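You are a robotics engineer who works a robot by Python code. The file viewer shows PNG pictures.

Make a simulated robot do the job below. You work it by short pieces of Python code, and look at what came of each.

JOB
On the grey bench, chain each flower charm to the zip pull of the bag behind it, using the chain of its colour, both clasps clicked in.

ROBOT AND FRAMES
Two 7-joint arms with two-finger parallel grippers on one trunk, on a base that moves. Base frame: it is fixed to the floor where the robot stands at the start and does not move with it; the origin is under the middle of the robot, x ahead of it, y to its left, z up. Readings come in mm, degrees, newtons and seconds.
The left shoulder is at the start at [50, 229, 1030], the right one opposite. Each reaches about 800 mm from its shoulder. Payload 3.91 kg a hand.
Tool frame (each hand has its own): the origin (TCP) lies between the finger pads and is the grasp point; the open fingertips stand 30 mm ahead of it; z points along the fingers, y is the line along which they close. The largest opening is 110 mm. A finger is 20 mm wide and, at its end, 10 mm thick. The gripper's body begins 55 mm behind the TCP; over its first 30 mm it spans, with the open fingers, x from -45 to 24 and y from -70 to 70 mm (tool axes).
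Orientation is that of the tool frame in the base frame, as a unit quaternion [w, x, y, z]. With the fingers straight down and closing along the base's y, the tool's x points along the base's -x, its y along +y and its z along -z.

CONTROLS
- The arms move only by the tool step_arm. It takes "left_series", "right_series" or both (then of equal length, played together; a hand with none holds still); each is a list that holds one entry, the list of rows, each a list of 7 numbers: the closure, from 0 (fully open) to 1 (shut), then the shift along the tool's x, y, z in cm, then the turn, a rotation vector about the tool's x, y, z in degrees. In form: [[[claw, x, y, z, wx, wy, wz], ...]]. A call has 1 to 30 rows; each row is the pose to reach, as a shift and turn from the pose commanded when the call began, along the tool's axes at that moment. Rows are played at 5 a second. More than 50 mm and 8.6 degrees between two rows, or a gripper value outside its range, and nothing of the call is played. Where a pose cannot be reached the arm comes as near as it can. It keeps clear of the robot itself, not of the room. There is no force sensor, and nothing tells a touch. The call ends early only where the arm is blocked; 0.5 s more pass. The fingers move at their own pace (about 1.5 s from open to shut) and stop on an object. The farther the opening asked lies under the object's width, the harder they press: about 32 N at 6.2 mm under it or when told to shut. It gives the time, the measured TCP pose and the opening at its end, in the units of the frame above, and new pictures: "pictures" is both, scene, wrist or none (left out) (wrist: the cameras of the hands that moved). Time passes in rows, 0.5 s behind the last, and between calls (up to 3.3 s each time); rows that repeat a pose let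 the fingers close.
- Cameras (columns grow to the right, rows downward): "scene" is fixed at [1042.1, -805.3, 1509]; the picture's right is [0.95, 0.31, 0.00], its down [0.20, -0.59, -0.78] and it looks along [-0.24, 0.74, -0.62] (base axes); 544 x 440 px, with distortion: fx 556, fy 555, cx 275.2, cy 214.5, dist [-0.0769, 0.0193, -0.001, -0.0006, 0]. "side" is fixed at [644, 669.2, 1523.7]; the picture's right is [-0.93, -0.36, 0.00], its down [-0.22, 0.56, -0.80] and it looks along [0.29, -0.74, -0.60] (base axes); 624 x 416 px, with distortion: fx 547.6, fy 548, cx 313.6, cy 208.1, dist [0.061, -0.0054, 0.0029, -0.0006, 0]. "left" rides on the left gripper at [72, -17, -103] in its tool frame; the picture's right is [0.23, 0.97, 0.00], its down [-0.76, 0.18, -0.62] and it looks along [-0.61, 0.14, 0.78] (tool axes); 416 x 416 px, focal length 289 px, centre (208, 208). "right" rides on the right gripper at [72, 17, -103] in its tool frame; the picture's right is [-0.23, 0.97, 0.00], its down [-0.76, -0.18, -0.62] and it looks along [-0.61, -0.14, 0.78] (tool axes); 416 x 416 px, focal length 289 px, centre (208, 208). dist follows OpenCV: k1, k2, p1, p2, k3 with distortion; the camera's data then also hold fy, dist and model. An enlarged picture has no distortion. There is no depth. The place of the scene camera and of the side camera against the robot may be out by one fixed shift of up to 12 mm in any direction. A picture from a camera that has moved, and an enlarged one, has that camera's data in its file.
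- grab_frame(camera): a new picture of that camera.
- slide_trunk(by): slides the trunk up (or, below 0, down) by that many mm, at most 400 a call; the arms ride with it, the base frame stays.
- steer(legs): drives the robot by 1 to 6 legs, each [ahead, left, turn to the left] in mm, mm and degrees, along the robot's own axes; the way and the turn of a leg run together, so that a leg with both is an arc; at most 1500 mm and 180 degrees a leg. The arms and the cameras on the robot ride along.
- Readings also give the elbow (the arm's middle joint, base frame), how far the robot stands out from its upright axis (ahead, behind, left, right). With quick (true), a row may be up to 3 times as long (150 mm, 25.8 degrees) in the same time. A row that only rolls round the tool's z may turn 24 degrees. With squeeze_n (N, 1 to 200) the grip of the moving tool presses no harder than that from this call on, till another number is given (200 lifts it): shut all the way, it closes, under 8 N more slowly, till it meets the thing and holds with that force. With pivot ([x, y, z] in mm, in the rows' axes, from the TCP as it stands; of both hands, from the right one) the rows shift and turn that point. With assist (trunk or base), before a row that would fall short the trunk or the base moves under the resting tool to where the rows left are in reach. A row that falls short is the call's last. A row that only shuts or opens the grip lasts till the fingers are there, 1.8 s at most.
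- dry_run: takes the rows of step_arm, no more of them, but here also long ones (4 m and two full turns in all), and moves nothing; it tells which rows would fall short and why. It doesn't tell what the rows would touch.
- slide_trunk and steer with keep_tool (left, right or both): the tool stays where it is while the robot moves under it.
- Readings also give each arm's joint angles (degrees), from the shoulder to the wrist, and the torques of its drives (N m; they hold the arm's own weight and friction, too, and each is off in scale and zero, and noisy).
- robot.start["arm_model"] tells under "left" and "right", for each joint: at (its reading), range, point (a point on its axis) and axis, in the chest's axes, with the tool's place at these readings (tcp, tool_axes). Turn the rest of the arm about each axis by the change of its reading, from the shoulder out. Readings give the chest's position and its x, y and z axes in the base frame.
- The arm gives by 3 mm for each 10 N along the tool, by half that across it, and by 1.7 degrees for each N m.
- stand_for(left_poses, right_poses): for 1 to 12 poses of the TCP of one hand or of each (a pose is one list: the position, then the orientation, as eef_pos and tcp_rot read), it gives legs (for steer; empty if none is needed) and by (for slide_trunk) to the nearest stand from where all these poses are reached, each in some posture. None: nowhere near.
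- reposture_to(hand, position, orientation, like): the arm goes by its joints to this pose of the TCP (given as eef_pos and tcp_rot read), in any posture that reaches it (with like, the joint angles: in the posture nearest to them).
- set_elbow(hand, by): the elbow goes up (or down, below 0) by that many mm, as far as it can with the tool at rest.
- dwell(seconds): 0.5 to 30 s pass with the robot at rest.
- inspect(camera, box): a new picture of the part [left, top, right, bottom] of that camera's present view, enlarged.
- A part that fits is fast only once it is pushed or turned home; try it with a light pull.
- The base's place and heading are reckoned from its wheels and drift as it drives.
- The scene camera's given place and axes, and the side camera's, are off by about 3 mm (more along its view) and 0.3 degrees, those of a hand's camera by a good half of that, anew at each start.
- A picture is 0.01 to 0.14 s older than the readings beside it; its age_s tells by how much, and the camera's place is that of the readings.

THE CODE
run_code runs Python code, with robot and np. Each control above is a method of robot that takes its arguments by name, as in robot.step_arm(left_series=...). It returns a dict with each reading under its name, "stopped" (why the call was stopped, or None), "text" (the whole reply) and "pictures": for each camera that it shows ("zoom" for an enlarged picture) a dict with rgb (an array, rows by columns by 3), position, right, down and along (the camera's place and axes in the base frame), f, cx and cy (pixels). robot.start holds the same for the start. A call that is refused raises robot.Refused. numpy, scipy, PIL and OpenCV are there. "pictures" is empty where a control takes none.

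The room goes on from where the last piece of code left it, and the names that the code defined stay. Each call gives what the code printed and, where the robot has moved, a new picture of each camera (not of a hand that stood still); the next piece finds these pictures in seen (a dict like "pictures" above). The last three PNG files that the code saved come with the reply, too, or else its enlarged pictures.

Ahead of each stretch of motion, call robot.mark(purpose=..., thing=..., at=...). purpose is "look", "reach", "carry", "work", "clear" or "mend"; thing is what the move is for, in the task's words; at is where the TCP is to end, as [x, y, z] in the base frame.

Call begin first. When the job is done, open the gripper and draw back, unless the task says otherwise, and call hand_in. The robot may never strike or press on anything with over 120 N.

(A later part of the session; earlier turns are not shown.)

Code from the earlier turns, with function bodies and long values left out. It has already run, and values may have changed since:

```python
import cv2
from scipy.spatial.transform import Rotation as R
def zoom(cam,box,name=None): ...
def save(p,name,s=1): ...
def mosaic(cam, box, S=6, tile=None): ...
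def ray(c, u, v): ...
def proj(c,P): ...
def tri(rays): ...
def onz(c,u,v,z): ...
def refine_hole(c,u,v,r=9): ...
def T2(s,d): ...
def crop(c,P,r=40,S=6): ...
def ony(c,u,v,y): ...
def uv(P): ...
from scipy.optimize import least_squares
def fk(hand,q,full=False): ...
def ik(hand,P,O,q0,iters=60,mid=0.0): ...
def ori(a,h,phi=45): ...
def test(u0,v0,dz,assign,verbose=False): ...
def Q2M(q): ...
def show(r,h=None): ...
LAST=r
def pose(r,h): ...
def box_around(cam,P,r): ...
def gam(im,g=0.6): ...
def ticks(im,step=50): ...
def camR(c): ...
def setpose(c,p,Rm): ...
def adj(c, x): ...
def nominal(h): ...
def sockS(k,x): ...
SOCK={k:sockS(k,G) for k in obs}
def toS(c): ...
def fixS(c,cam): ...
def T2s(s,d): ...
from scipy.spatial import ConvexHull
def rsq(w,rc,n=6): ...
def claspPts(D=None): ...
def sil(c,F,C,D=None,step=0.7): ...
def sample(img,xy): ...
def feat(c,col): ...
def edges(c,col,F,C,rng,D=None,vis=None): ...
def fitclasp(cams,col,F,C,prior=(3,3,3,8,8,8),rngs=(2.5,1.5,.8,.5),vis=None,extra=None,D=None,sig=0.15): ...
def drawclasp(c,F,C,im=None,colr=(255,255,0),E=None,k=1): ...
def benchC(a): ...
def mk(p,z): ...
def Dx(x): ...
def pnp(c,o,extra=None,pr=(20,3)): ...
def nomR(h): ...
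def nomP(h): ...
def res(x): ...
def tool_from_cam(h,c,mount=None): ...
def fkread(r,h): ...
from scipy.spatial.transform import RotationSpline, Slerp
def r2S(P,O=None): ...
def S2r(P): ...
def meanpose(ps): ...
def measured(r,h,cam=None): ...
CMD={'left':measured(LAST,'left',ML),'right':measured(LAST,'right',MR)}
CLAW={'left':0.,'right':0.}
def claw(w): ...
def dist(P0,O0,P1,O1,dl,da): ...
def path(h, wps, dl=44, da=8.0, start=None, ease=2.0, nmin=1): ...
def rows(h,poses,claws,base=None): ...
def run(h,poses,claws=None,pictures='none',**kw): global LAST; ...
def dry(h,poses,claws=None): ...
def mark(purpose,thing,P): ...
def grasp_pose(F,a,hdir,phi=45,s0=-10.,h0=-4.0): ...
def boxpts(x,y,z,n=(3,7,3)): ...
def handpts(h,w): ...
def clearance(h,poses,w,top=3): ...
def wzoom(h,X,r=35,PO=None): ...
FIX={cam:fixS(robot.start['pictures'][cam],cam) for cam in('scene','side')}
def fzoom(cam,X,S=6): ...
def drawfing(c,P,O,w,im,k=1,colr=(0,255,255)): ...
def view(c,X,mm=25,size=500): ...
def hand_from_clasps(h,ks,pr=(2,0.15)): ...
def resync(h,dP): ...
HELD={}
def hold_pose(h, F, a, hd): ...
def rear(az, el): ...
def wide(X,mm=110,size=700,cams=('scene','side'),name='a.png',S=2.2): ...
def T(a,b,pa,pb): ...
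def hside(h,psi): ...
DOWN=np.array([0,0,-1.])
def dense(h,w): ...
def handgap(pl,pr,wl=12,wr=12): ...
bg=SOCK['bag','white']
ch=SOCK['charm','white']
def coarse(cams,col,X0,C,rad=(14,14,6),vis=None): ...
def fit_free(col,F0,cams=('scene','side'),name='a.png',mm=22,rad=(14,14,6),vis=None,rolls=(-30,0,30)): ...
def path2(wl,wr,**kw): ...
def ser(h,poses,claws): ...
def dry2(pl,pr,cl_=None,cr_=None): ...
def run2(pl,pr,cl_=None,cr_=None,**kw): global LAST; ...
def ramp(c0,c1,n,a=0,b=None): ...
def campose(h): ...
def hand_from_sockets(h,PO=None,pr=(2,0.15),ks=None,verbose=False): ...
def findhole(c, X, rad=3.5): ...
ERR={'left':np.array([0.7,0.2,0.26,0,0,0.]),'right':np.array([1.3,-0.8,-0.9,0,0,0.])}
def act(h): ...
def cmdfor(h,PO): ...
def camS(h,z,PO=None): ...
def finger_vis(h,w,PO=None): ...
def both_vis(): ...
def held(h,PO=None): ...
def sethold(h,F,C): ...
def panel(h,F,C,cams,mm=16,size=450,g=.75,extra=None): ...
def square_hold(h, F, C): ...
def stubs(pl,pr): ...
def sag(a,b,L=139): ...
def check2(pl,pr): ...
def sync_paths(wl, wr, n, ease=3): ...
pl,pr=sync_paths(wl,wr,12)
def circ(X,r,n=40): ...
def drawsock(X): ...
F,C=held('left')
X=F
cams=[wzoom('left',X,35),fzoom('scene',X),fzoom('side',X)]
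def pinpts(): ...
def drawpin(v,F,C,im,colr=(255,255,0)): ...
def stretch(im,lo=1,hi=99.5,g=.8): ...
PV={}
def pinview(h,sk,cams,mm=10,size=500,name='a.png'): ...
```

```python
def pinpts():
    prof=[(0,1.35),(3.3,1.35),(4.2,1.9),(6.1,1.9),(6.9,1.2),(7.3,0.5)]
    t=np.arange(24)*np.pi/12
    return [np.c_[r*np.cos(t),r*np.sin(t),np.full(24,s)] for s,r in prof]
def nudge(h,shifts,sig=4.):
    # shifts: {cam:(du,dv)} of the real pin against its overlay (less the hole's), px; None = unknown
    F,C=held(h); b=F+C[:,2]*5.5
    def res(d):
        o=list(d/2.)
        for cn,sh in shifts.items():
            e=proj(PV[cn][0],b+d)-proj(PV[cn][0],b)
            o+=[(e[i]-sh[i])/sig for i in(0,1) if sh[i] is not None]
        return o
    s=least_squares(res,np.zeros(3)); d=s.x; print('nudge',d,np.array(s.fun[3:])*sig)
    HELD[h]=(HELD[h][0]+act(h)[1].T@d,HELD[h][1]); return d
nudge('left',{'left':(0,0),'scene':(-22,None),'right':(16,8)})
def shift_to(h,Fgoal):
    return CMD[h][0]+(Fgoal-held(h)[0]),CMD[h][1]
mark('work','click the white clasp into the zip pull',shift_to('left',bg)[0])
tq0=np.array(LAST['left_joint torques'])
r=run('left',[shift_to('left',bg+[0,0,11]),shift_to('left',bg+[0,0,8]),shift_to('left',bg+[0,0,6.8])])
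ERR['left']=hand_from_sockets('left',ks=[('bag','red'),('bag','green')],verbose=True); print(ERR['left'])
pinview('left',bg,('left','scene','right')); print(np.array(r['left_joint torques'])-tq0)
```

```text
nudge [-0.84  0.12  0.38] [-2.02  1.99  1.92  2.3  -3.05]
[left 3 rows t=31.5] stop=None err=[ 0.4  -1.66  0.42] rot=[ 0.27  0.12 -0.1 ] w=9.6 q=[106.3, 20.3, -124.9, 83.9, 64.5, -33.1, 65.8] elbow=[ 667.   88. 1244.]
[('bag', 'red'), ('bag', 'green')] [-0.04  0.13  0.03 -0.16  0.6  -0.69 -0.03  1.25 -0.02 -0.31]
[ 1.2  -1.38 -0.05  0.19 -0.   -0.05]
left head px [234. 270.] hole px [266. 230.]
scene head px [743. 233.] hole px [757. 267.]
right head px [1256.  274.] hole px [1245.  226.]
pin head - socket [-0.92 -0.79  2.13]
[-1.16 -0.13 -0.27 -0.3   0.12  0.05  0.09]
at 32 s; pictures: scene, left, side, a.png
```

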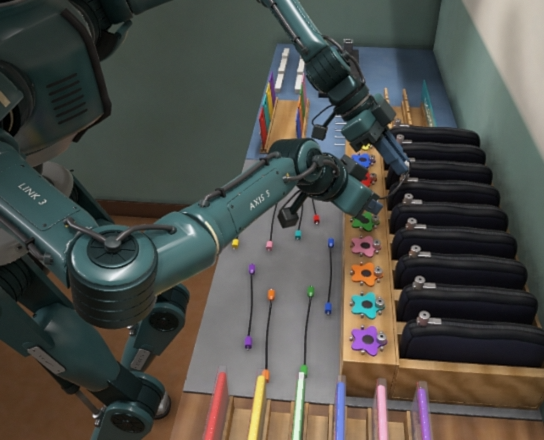

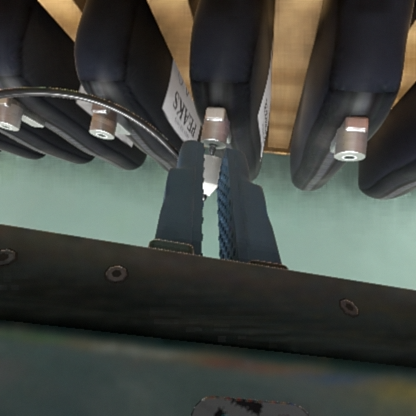

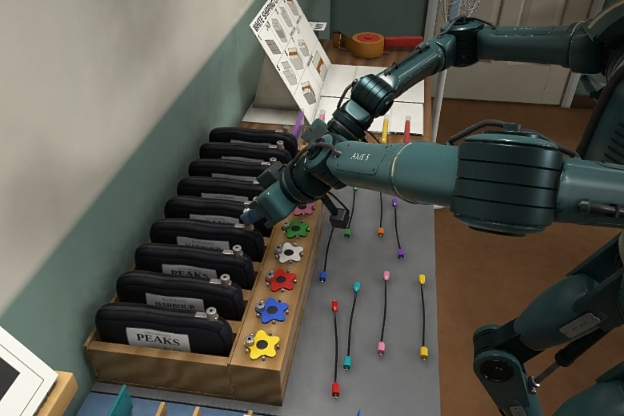

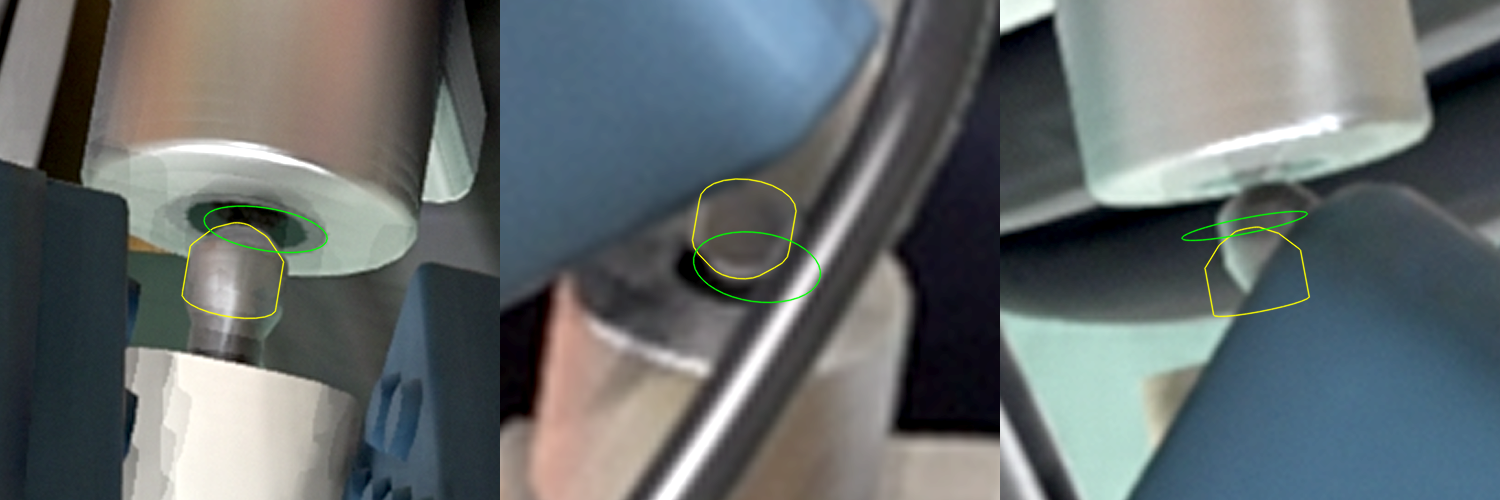

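```python
def jac(h,q):
    p,o,pts,axs=fk(h,q,True); return np.cross(axs,p-pts)/1000
def force(h,r,tq0):
    J=jac(h,r[h+'_joint angles']); d=np.array(r[h+'_joint torques'])-tq0
    return np.linalg.lstsq(J[:5],-d[:5],rcond=None)[0]
r=run('left',[shift_to('left',bg+[0,0,z]) for z in (6,4,2,0,-1.5,-1.5)])
ERR['left']=hand_from_sockets('left',ks=[('bag','red'),('bag','green')]); print(ERR['left'])
print('force on hand',force('left',r,tq0))
pinview('left',bg,('left','scene','right'),mm=14)
```

```text
[left 6 rows t=32.8] stop=None err=[ 0.89 -1.98  5.29] rot=[ 0.06 -0.3   0.01] w=9.6 q=[105.4, 20.5, -124.7, 83.7, 62.7, -32.8, 66.9] elbow=[ 666.   91. 1239.]
[0. 0. 0. 0. 0. 0.]
force on hand [-6.54  2.84 10.42]
left head px [270. 188.] hole px [231. 311.]
scene head px [729. 294.] hole px [771. 206.]
right head px [1255.  187.] hole px [1245.  313.]
pin head - socket [-1.2   1.32 -6.92]
at 33 s; pictures: scene, left, side, a.png
```

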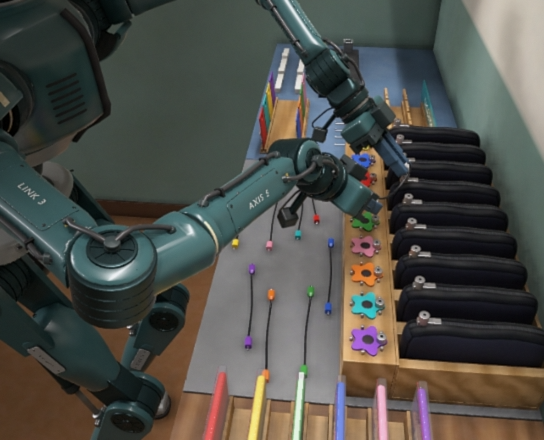

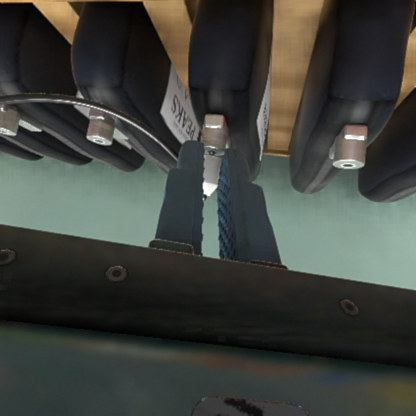

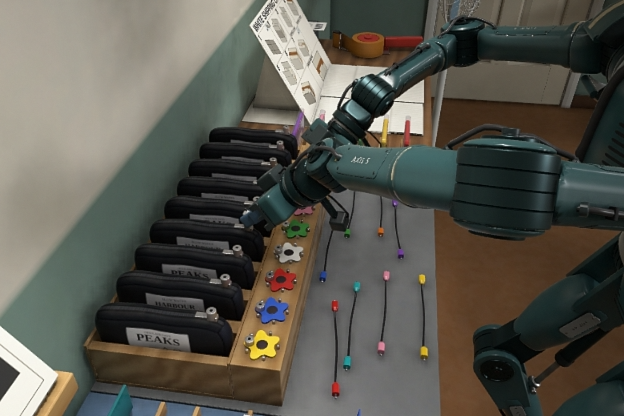

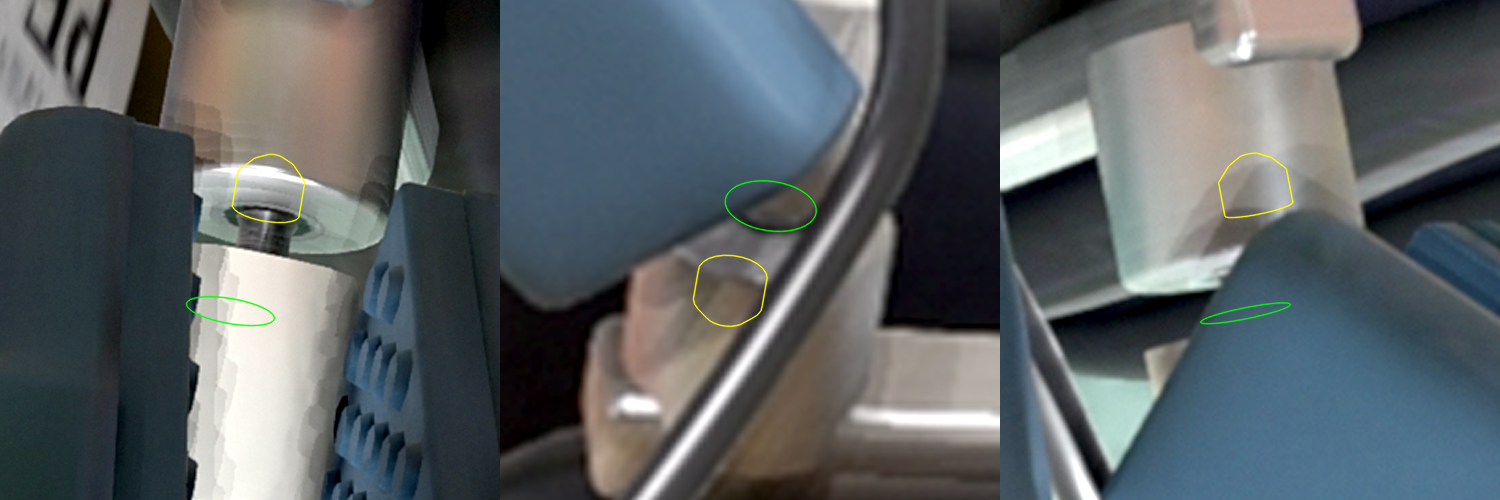

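```python
def rel(h,d): return CMD[h][0]+np.array(d,float),CMD[h][1]
ROFF={'left':np.array([0.4,0.5,-0.6]),'right':np.array([0.3,-0.4,-1.7])}
def err_from_read(h,r=None):
    r=r or LAST; P,O=meanpose([r2S(*pose(r,h)),r2S(*fkread(r,h)),campose(h)])
    return np.r_[P+ROFF[h]-CMD[h][0],np.degrees(R.from_matrix(O@CMD[h][1].T).as_rotvec())]
def seatview(h,sk,cams,mm=13,size=450,name='a.png'):
    F,C=held(h); ims=[]
    for cn in cams:
        c=fzoom(cn,F) if cn in FIX else wzoom(cn,F,35)
        v=view(c,F,mm,size); im=drawclasp(v,F,C,stretch(v['rgb'])); ims.append(im)
    save(np.hstack(ims),name); print('face - socket',F-sk)
r=run('left',[rel('left',[0.2,0,-z]) for z in (1.2,2.5,2.5)])
ERR['left']=err_from_read('left'); print(ERR['left'],'force on hand',force('left',r,tq0))
seatview('left',bg,('left','scene','right'))
```

```text
[left 3 rows t=33.5] stop=None err=[ 0.54 -2.34  5.3 ] rot=[-0.02 -0.34 -0.09] w=9.6 q=[105.1, 20.5, -124.6, 83.7, 62.1, -32.7, 67.2] elbow=[ 668.   90. 1235.]
[ 1.19 -1.76  4.64  0.01 -0.33 -0.12] force on hand [-2.75 -0.99  8.01]
face - socket [ 0.32 -0.48  0.84]
at 34 s; pictures: scene, side, a.png
```

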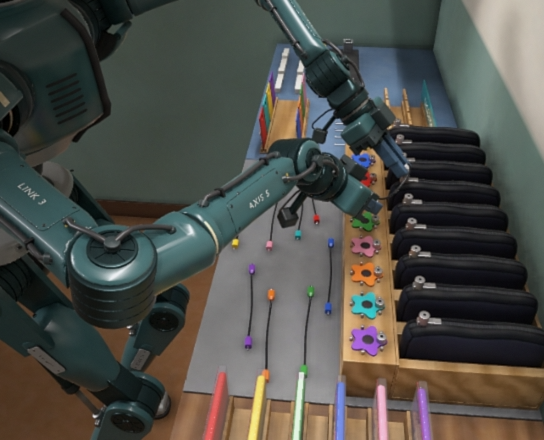

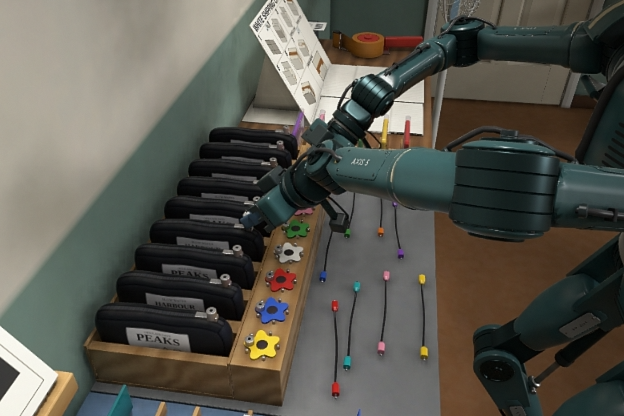

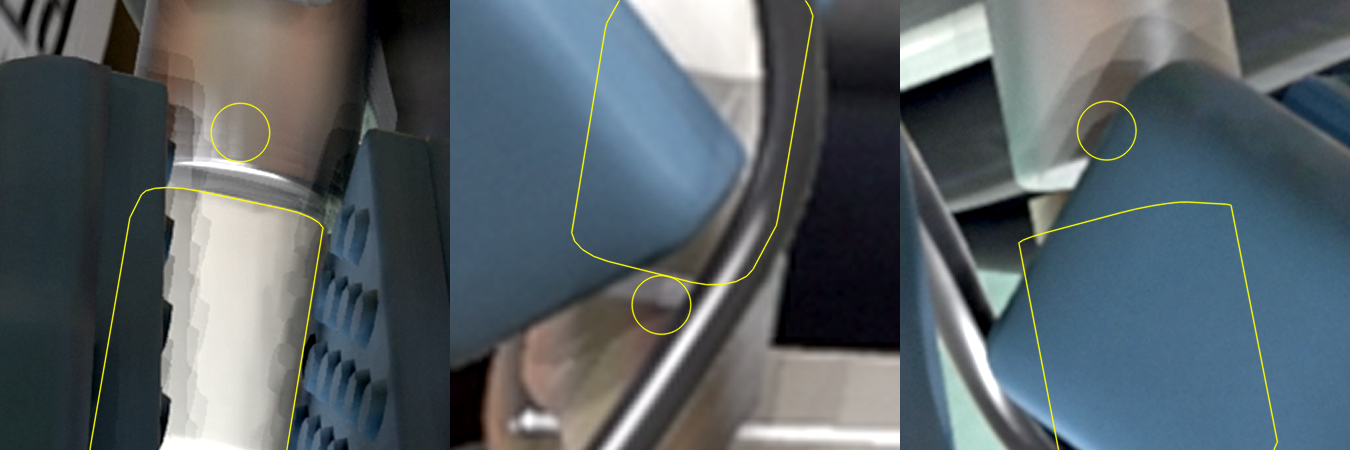

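```python
r=run('left',[rel('left',[0,0,-z]) for z in (1.2,2.2,2.2)])
ERR['left']=err_from_read('left'); print(ERR['left'],'force on hand',force('left',r,tq0))
seatview('left',bg,('left','scene','right'))
```

```text
[left 3 rows t=34.2] stop=None err=[ 0.55 -2.19  7.22] rot=[-0.05 -0.64 -0.09] w=9.6 q=[104.9, 20.6, -124.5, 83.7, 61.5, -32.6, 67.5] elbow=[ 668.   89. 1236.]
[ 0.96 -1.91  6.54 -0.04 -0.59 -0.15] force on hand [-5.68  1.56 11.7 ]
face - socket [ 0.19 -0.66  0.65]
at 34 s; pictures: scene, side, a.png
```

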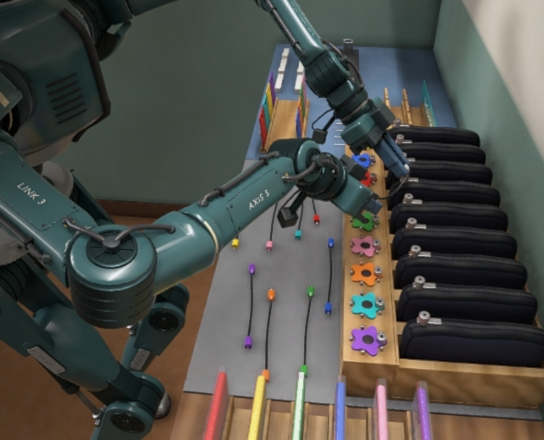

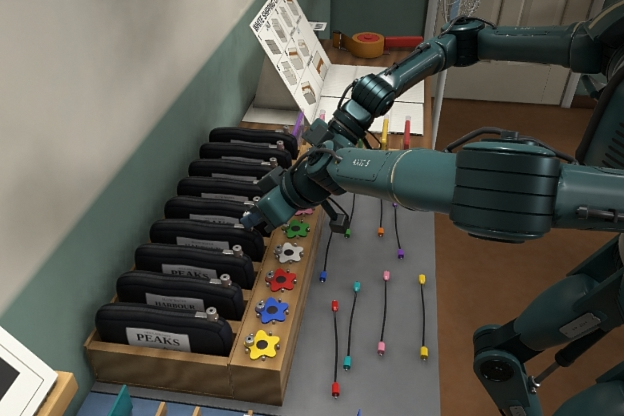

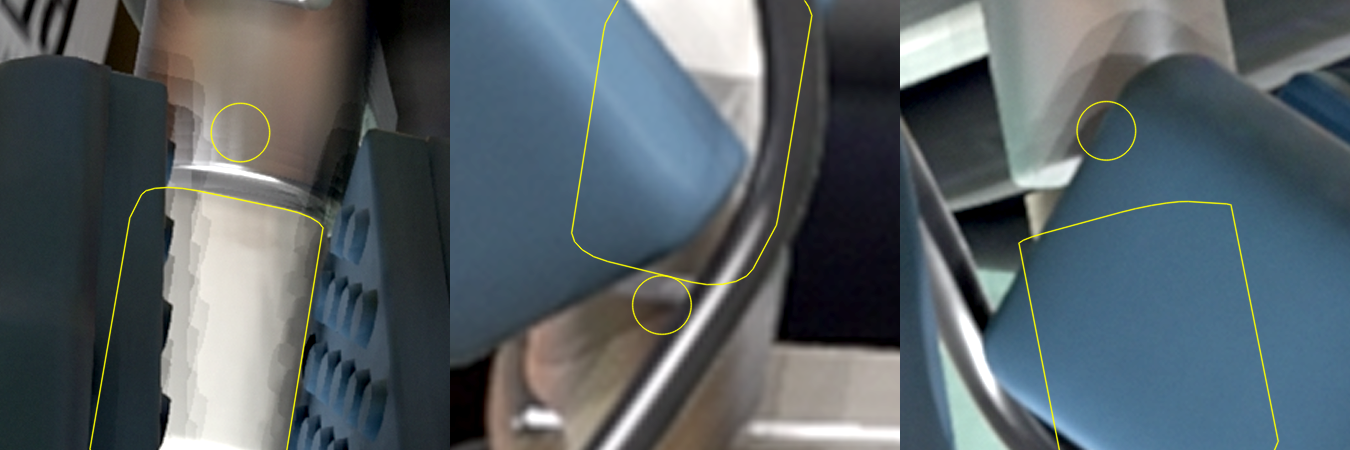

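```python
r=run('left',[rel('left',[0,0,-z]) for z in (1.5,3,3)])
ERR['left']=err_from_read('left'); print(ERR['left'],'force on hand',force('left',r,tq0),np.array(r['left_joint torques'])-tq0)
seatview('left',bg,('left','scene','right'))
```

```text
[left 3 rows t=34.9] stop=None err=[ 0.75 -2.21  9.94] rot=[-0.24 -0.69 -0.29] w=9.7 q=[104.7, 20.6, -124.4, 83.6, 61.4, -32.5, 67.5] elbow=[ 668.   93. 1234.]
[ 1.39 -1.61  9.3  -0.2  -0.68 -0.31] force on hand [-6.47  0.66 14.09] [-6.96  0.02 -4.73  0.14  0.57 -0.77  0.07]
face - socket [ 0.63 -0.5   0.47]
at 35 s; pictures: scene, side, a.png
```

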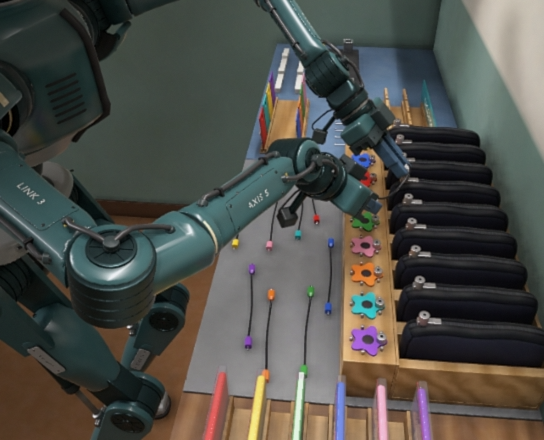

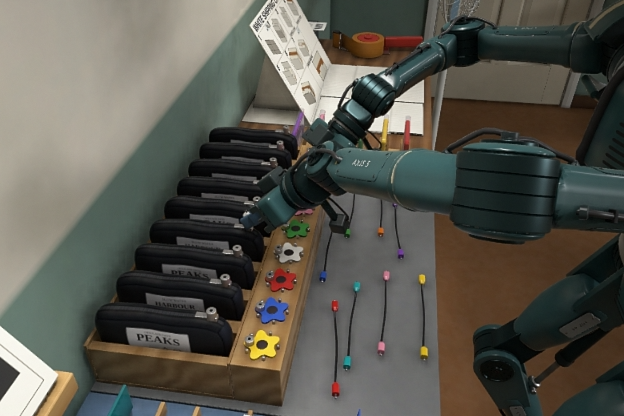

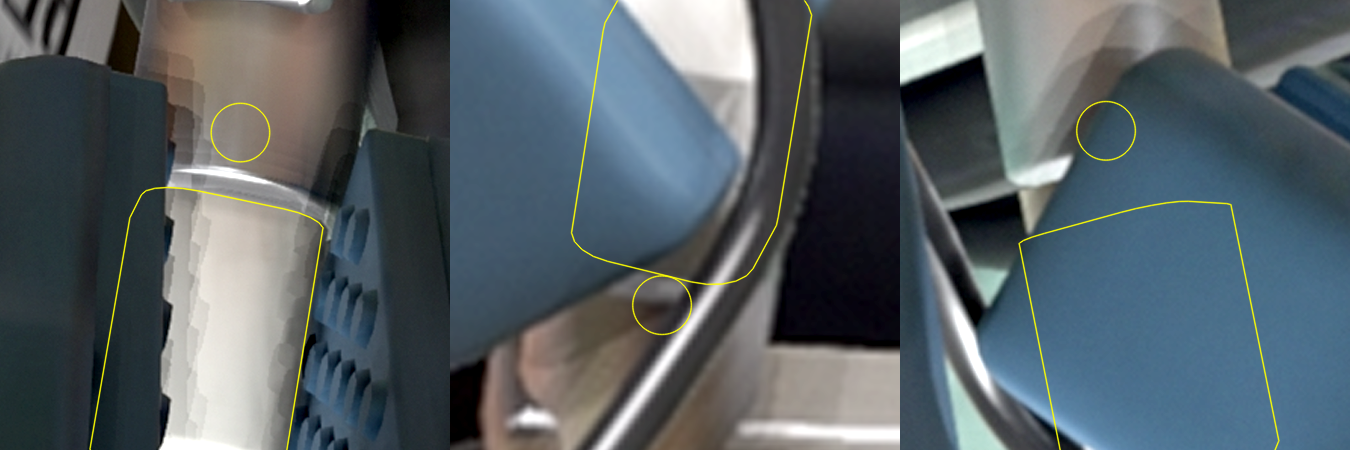

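```python
r=run('left',[rel('left',[0,0,z]) for z in (4,8,11,12.5,12.5)])
ERR['left']=err_from_read('left'); print(ERR['left'],'force on hand',force('left',r,tq0))
seatview('left',bg,('left','scene','right'))
```

```text
[left 5 rows t=36.0] stop=None err=[ 0.54 -0.76 -1.07] rot=[ 0.12  0.25 -0.09] w=9.7 q=[105.3, 20.6, -124.4, 83.6, 63.9, -33.0, 65.6] elbow=[ 666.   92. 1235.]
[ 0.83 -0.71 -1.3   0.19  0.26 -0.13] force on hand [-2.84  0.11  0.12]
face - socket [-0.29  0.64  1.95]
at 36 s; pictures: scene, side, a.png
```

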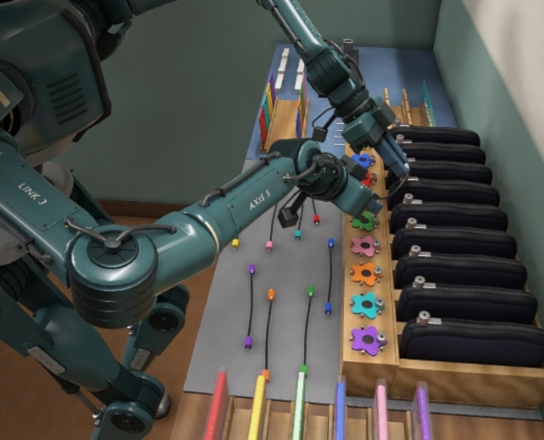

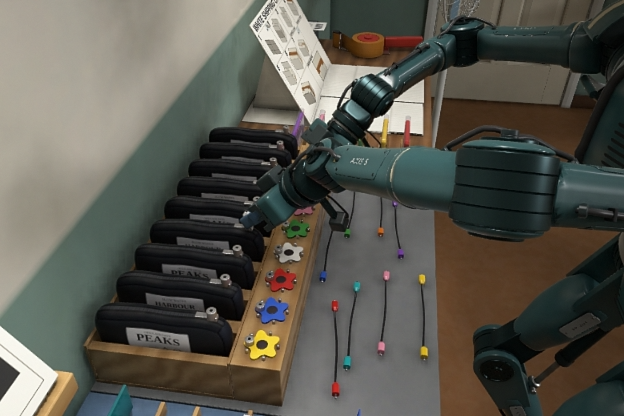

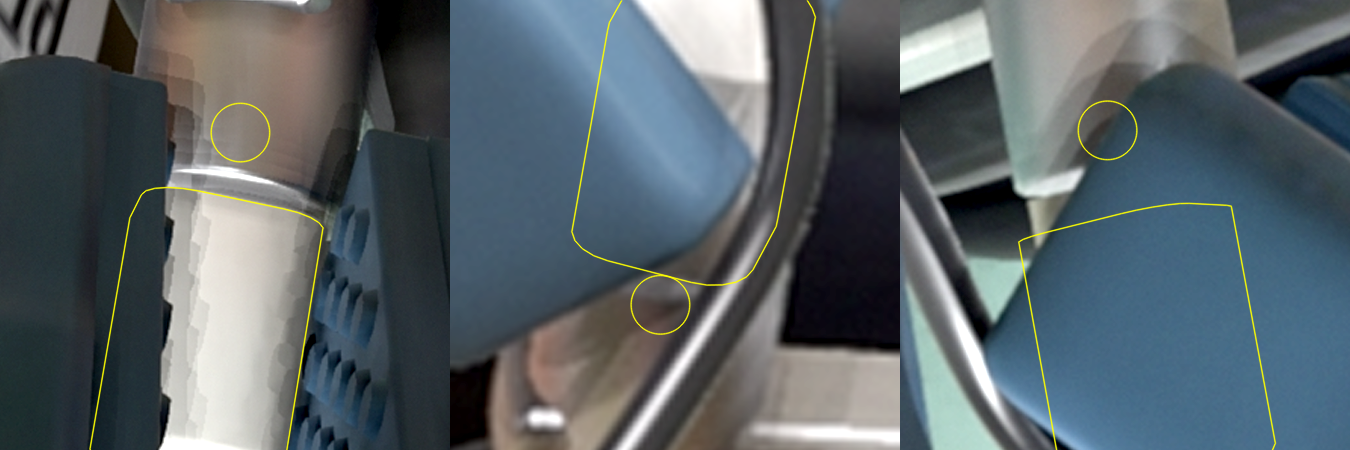

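```python
def release(h,w=22,dz=-1.8,back=35):
    P,O=rel(h,[0,0,dz]); z=O[:,2]
    return [(P,O),(P,O),(P-z*8,O)],[CLAW[h],claw(w),claw(w)],(P-z*back,O)
ps,cw,Pb=release('left')
parkL=(np.array([815,-35,1010.]),ori([-0.6,-0.5,-0.62],[-0.6,-0.1,0.7]))
mark('clear','white chain',parkL[0])
run('left',ps[:2],cw[:2])
ERR['right']=err_from_read('right'); print(ERR['right'])
hv=cmdfor('right',hold_pose('right',ch+[0,0,14],DOWN,hside('right',38)))
up=(hv[0]+[0,-3,14],hv[1])
mid=(Pb[0]+[-45,35,25],Pb[1])
pl,pr=sync_paths([Pb,mid,(mid[0]*.3+parkL[0]*.7,Slerp([0,1],R.from_matrix([Pb[1],parkL[1]]))(.7).as_matrix()),parkL],[rel('right',[0,3,0]),rel('right',[2,25,0]),up,hv],13)
print('gap',[int(handgap(a,b,22)) for a,b in zip(pl,pr)],clearance('left',pl,22,2),clearance('right',pr,10,2))
mark('carry','white chain to the white charm',hv[0]-[0,0,14])
r=run2(pl,pr)
```

```text
[left 2 rows t=36.9] stop=None err=[ 0.43 -0.5   0.12] rot=[ 0.16  0.17 -0.08] w=21.5 q=[105.2, 20.6, -124.4, 83.5, 63.6, -33.0, 65.7] elbow=[ 665.   91. 1235.]
[ 1.74 -1.42 -1.06  0.25 -0.15 -0.14]
gap [66, 64, 72, 83, 82, 75, 69, 68, 73, 84, 94, 100, 103] [((2.9, 0), ('fing', 'pulls')), ((13.9, 0), ('fing', 'bags'))] [((17.5, 12), ('fing', 'charms')), ((17.9, 12), ('fing', 'bags'))]
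Traceback (most recent call last):
  File "code40", line 16, in <module>
    r=run2(pl,pr)
  File "code24", line 14, in run2
    r=robot.step_arm(left_series=a,right_series=b,**kw); LAST=r
Refused: row 7 steps farther than a row can; nothing moved
at 37 s; pictures: scene, left, side, 267_zoom.png
```

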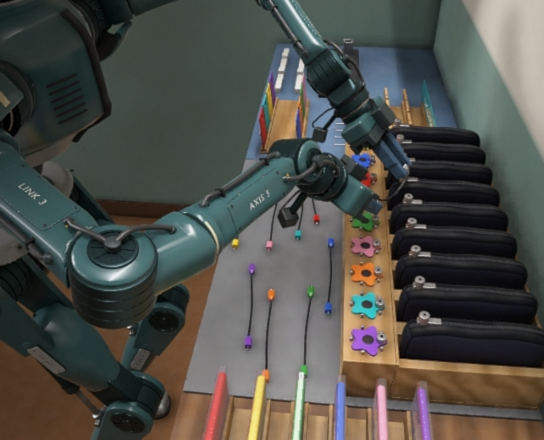

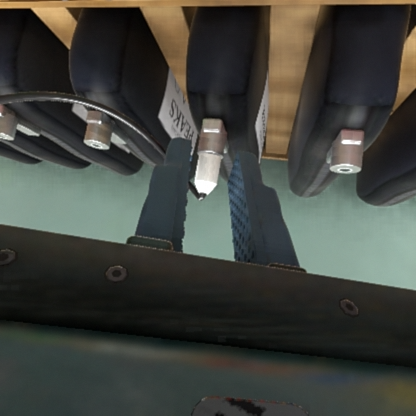

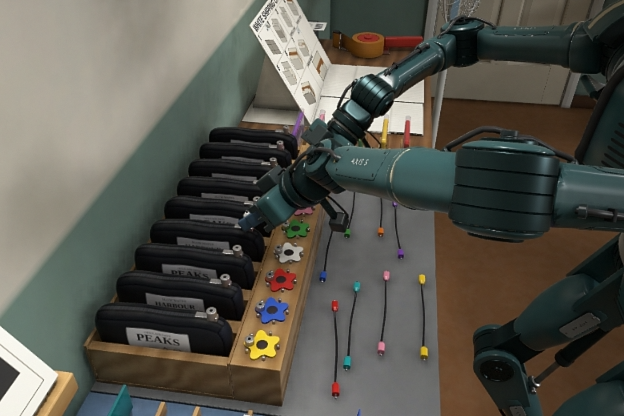

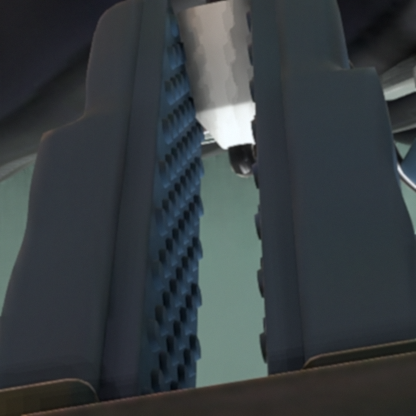

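```python
def hand_from_sockets(h,pr=(1.0,0.15),ks=None,verbose=False):
    e0=err_from_read(h); ERR[h]=e0; P,O=act(h); cam=camS(h,robot.start['pictures'][h]); vis=both_vis(); ob=[]
    for k in ks or [k for k in SOCK if k not in DONE]:
        X=SOCK[k]; d=X-cam['position']; u,v=proj(cam,X)
        if d@cam['along']<50 or not(10<u<406 and 10<v<406) or -d[2]/np.linalg.norm(d)<0.2: continue
        if not vis(cam,X+np.array([[0,0,0],[0,3,0],[0,-3,0],[3,0,0],[-3,0,0]])).all(): continue
        z=wzoom(h,X,35); q=findhole(z,X,5)
        if q is not None: ob.append((k,z,q))
    def PO_(x): return P+x[:3],R.from_rotvec(np.radians(x[3:])).as_matrix()@O
    def res(x): return np.r_[np.ravel([(proj(camS(h,z,PO_(x)),SOCK[k])-q)/1.0 for k,z,q in ob]),x[:3]/pr[0],x[3:]/pr[1]]
    s=least_squares(res,np.zeros(6),loss='soft_l1')
    if verbose: print([k for k,_,_ in ob],'max res',np.abs(s.fun[:-6]).max().round(1) if ob else None,'vision-read',s.x)
    ERR[h]=e0+s.x; return ERR[h]
DONE={('bag','white')}
print(hand_from_sockets('right',verbose=True))
F,C=fit_free('white',bg,name='b.png',rad=(2,2,2),mm=18); print(F-bg)
pinview('right',ch,('right','side','scene'))
```

```text
[('charm', 'white'), ('charm', 'green'), ('charm', 'pink')] max res 0.3 vision-read [-0.55 -1.02  1.27  0.03  0.    0.06]
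[ 1.19 -2.44  0.21  0.29 -0.14 -0.09]
free clasp [ 992.03 -170.72  951.62] axis [ 0.01  0.03 -1.  ] face az -11.5 score 46
[-0.44  0.95  0.84]
right head px [250. 250.] hole px [1539. -314.]
side head px [750. 250.] hole px [  69. 2511.]
scene head px [1250.  250.] hole px [1288. -437.]
pin head - socket [ -8.71 -97.32  36.83]
at 37 s; pictures: b.png, a.png
```

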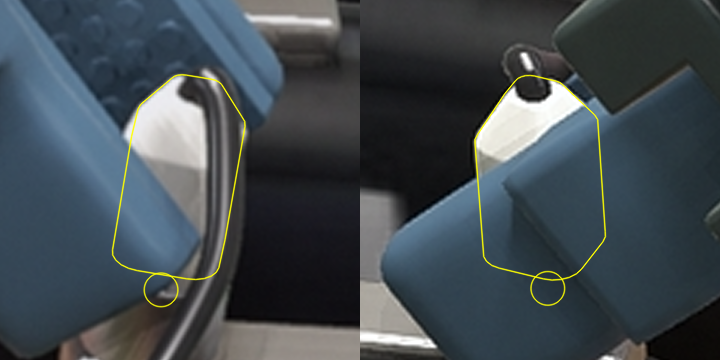

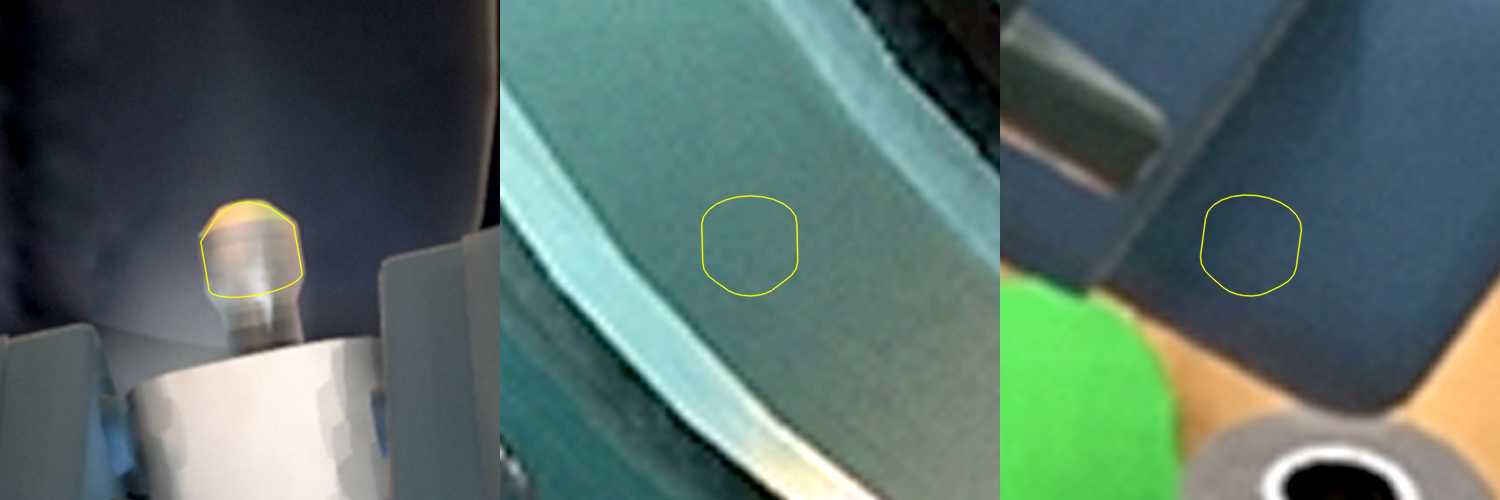

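```python
def okrows(h,ps,dl=48,da=8.3):
    ps=[CMD[h]]+ps
    return all(dist(*ps[i],*ps[i+1],dl,da)<=1 for i in range(len(ps)-1))
_sync=sync_paths
def sync_auto(wl,wr,n=6,ease=3):
    while True:
        pl,pr=_sync(wl,wr,n,ease)
        if okrows('left',pl) and okrows('right',pr): return pl,pr
        n+=1
a=view(wzoom('left',bg,35),bg+[0,0,2],12,700); b=view(wzoom('right',bg,35),bg+[0,0,2],12,700)
save(np.hstack([stretch(a['rgb']),stretch(b['rgb'])]),'a.png')
```

```text
at 37 s; pictures: a.png
```

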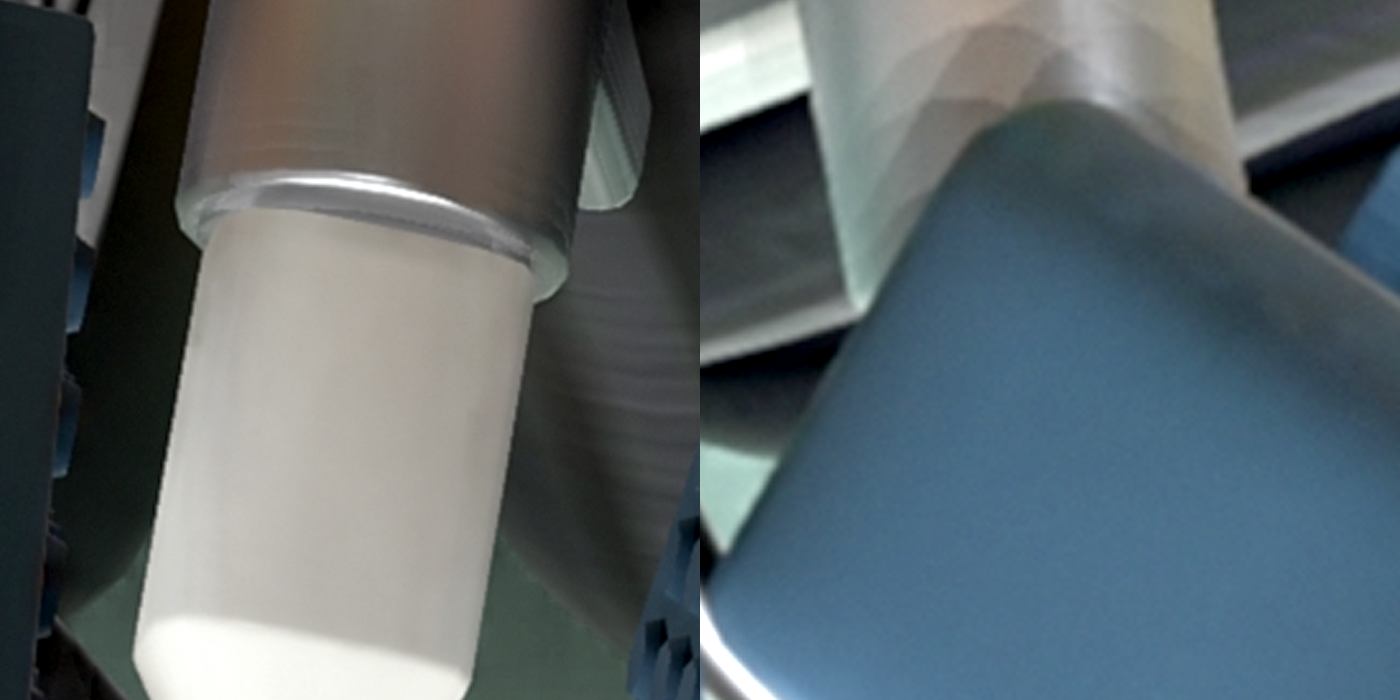

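```python
hv=cmdfor('right',hold_pose('right',ch+[0,0,14],DOWN,hside('right',38)))
up=(hv[0]+[0,-2,13],hv[1])
pl,pr=sync_auto([Pb,mid,(mid[0]*.3+parkL[0]*.7,Slerp([0,1],R.from_matrix([Pb[1],parkL[1]]))(.7).as_matrix()),parkL],[rel('right',[0,3,0]),rel('right',[2,25,0]),up,hv],13)
print('gap',[int(handgap(a,b,22)) for a,b in zip(pl,pr)],clearance('left',pl,22,2),clearance('right',pr,10,2))
r=run2(pl,pr)
print(hand_from_sockets('right',verbose=True))
pinview('right',ch,('right','side','scene'))
```

```text
gap [66, 64, 66, 80, 84, 82, 75, 70, 66, 66, 69, 77, 86, 95, 100, 102] [((1.5, 0), ('fing', 'pulls')), ((12.5, 0), ('fing', 'bags'))] [((16.2, 15), ('fing', 'charms')), ((17.3, 11), ('fing', 'bags'))]
[left 16 rows t=40.3] stop=None err=[-0.47 -0.26  1.62] rot=[0.15 0.05 0.14] w=21.6 q=[115.4, 46.6, -120.2, 98.7, 115.7, -64.3, 68.8] elbow=[ 585.  211. 1257.]
[right 16 rows t=40.3] stop=None err=[ 1.76 -0.89  0.58] rot=[ 0.16 -0.19 -0.19] w=9.5 q=[74.0, 17.8, -86.0, 83.5, 46.6, -47.1, 39.9] elbow=[ 672. -536. 1090.]
[('charm', 'white'), ('charm', 'green')] max res 0.1 vision-read [-0.25 -0.32  0.48  0.02  0.   -0.01]
[ 1.6  -2.05 -0.32  0.13 -0.18 -0.19]
right head px [267. 348.] hole px [233. 152.]
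side head px [740. 176.] hole px [760. 323.]
scene head px [1267.  168.] hole px [1233.  332.]
pin head - socket [0.46 0.28 7.95]
at 40 s; pictures: scene, right, left, side, a.png
```

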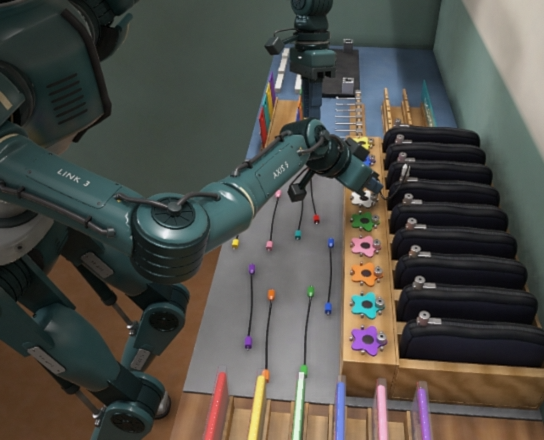

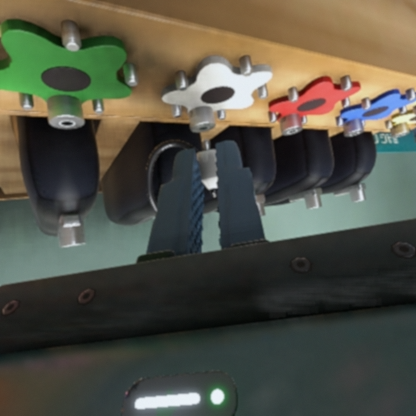

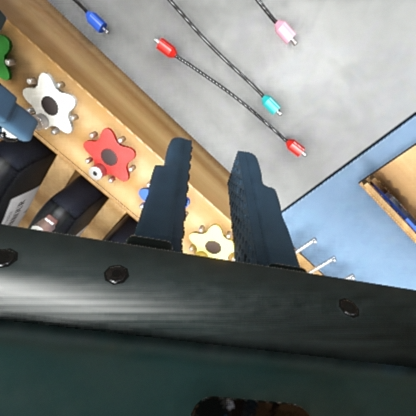

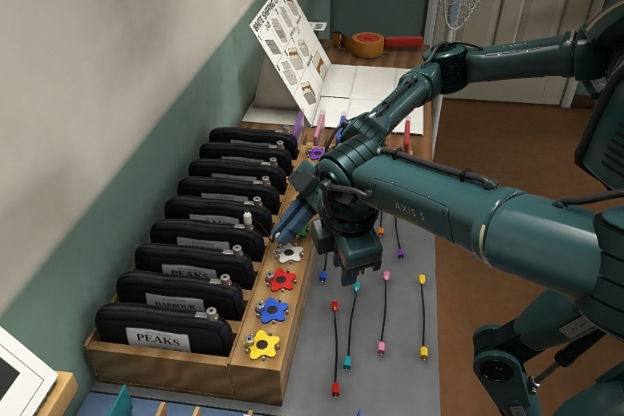

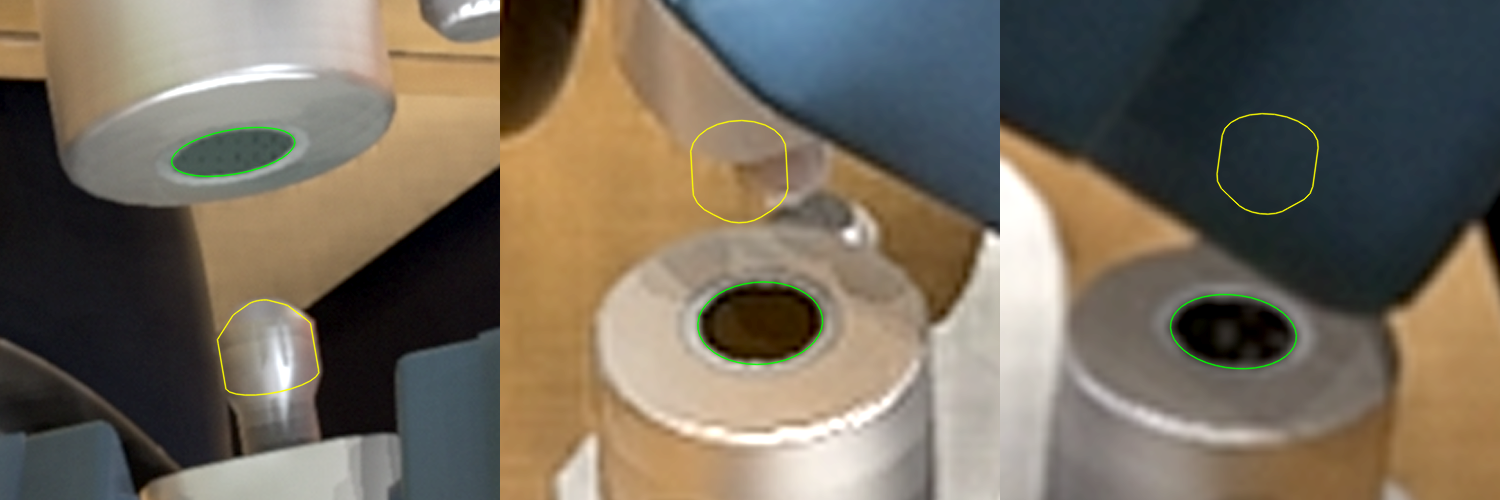

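```python
nudge('right',{'right':(0,0),'side':(42,-14)})
hand_from_sockets('left',verbose=True)
F,C=held('right'); print(F-ch,C[:,2])
cams=[wzoom('right',F,40),fzoom('side',F),wzoom('left',F,35)]
save(panel('right',F,C,cams,18,500,.8,drawsock(ch)),'a.png')
```

```text
nudge [-1.48 -0.79  0.42] [ 1.98 -2.87 -1.91 -3.06]
[('charm', 'red')] max res 0.1 vision-read [ 0.17 -0.47  0.25 -0.03 -0.02 -0.02]
[-1.03 -0.5  13.87] [ 0. -0. -1.]
at 40 s; pictures: a.png
```

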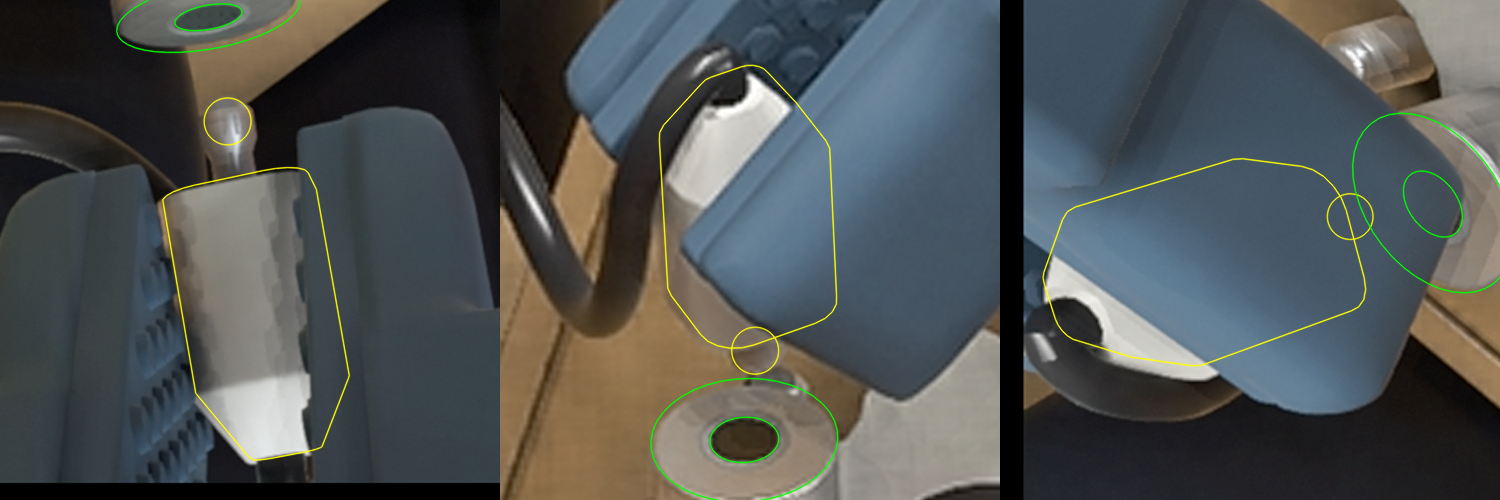

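```python
print(HELD['right'][0])
def press(h,sk,over=7.0,lead=(0,0,0)):
    global tq0
    tq0=np.array(LAST[h+'_joint torques']); e0=err_from_read(h); dv=ERR[h]-e0
    base=shift_to(h,sk+np.array(lead)); z0=held(h)[0][2]-sk[2]
    at=lambda z:(base[0]+[0,0,z],base[1])
    run(h,[at(z) for z in (z0-1.5,9.5,7.3,5.3,3.5)])
    e=err_from_read(h); ERR[h]=e+dv; print('entry: give',e[:3]-e0[:3],'face',held(h)[0]-sk)
    if e[2]-e0[2]>2.6: print('NOT ENTERED'); return False
    run(h,[at(z) for z in (1,-2,-4.5,-over,-over)])
    e=err_from_read(h); ERR[h]=e+dv; print('pressed: give',e[:3]-e0[:3],'face',held(h)[0]-sk,'force',force(h,LAST,tq0))
    PRESS[h]=(base,e0,dv); return True
PRESS={}
mark('work','click the white clasp into the white charm',shift_to('right',ch)[0])
press('right',ch)
seatview('right',ch,('right','side'))
```

```text
[ 4.24  0.28 32.74]
[right 5 rows t=41.5] stop=None err=[ 0.66 -2.16  2.74] rot=[ 0.3  -0.19 -0.02] w=9.5 q=[73.1, 17.4, -86.2, 82.5, 46.0, -46.1, 39.7] elbow=[ 674. -537. 1083.]
entry: give [-0.93 -0.51  1.76] face [-0.97 -0.38  5.3 ]
[right 5 rows t=42.7] stop=None err=[ 0.99 -0.87  7.95] rot=[ 0.56 -0.79  0.05] w=9.6 q=[72.9, 17.4, -87.5, 82.2, 44.7, -44.5, 41.0] elbow=[ 674. -537. 1083.]
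pressed: give [-0.51  0.14  7.51] face [-0.3   0.39  0.78] force [-2.23 -2.9  14.45]
face - socket [-0.3   0.39  0.78]
at 43 s; pictures: scene, right, side, a.png
```

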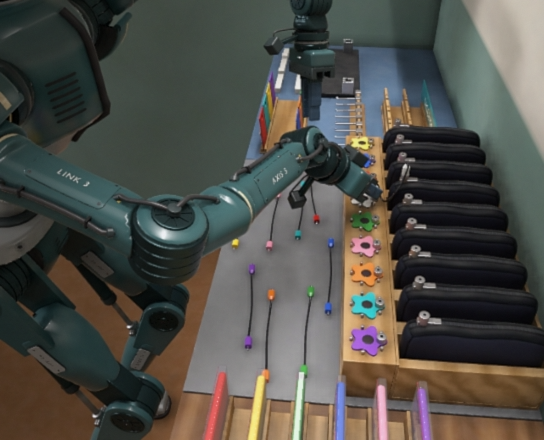

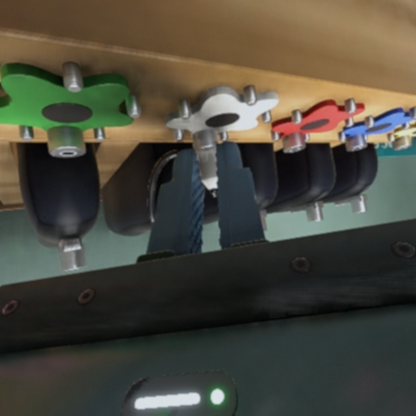

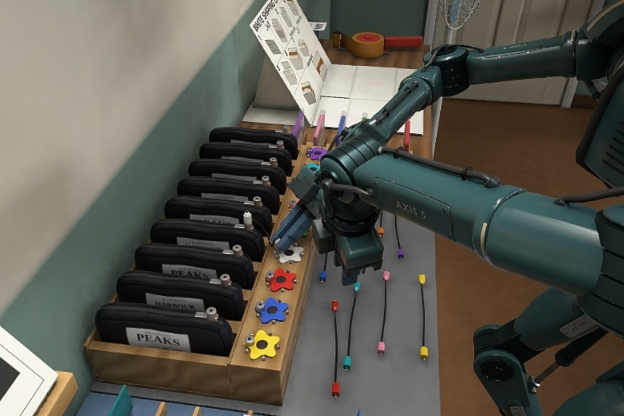

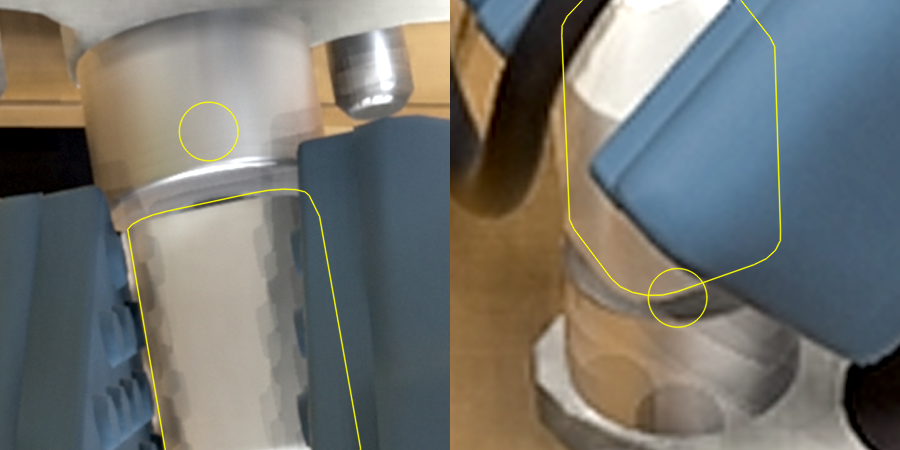

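```python
F,C=held('right'); ims=[]
for c in (wzoom('right',F,35),fzoom('side',F),fzoom('scene',F)):
    v=view(c,F+[0,0,3],17,560); im=stretch(v['rgb'],g=.7); drawfing(v,*act('right'),10.6,im); drawsock(ch)(v,im); ims.append(im)
save(np.hstack(ims),'a.png')
```

```text
at 43 s; pictures: a.png
```

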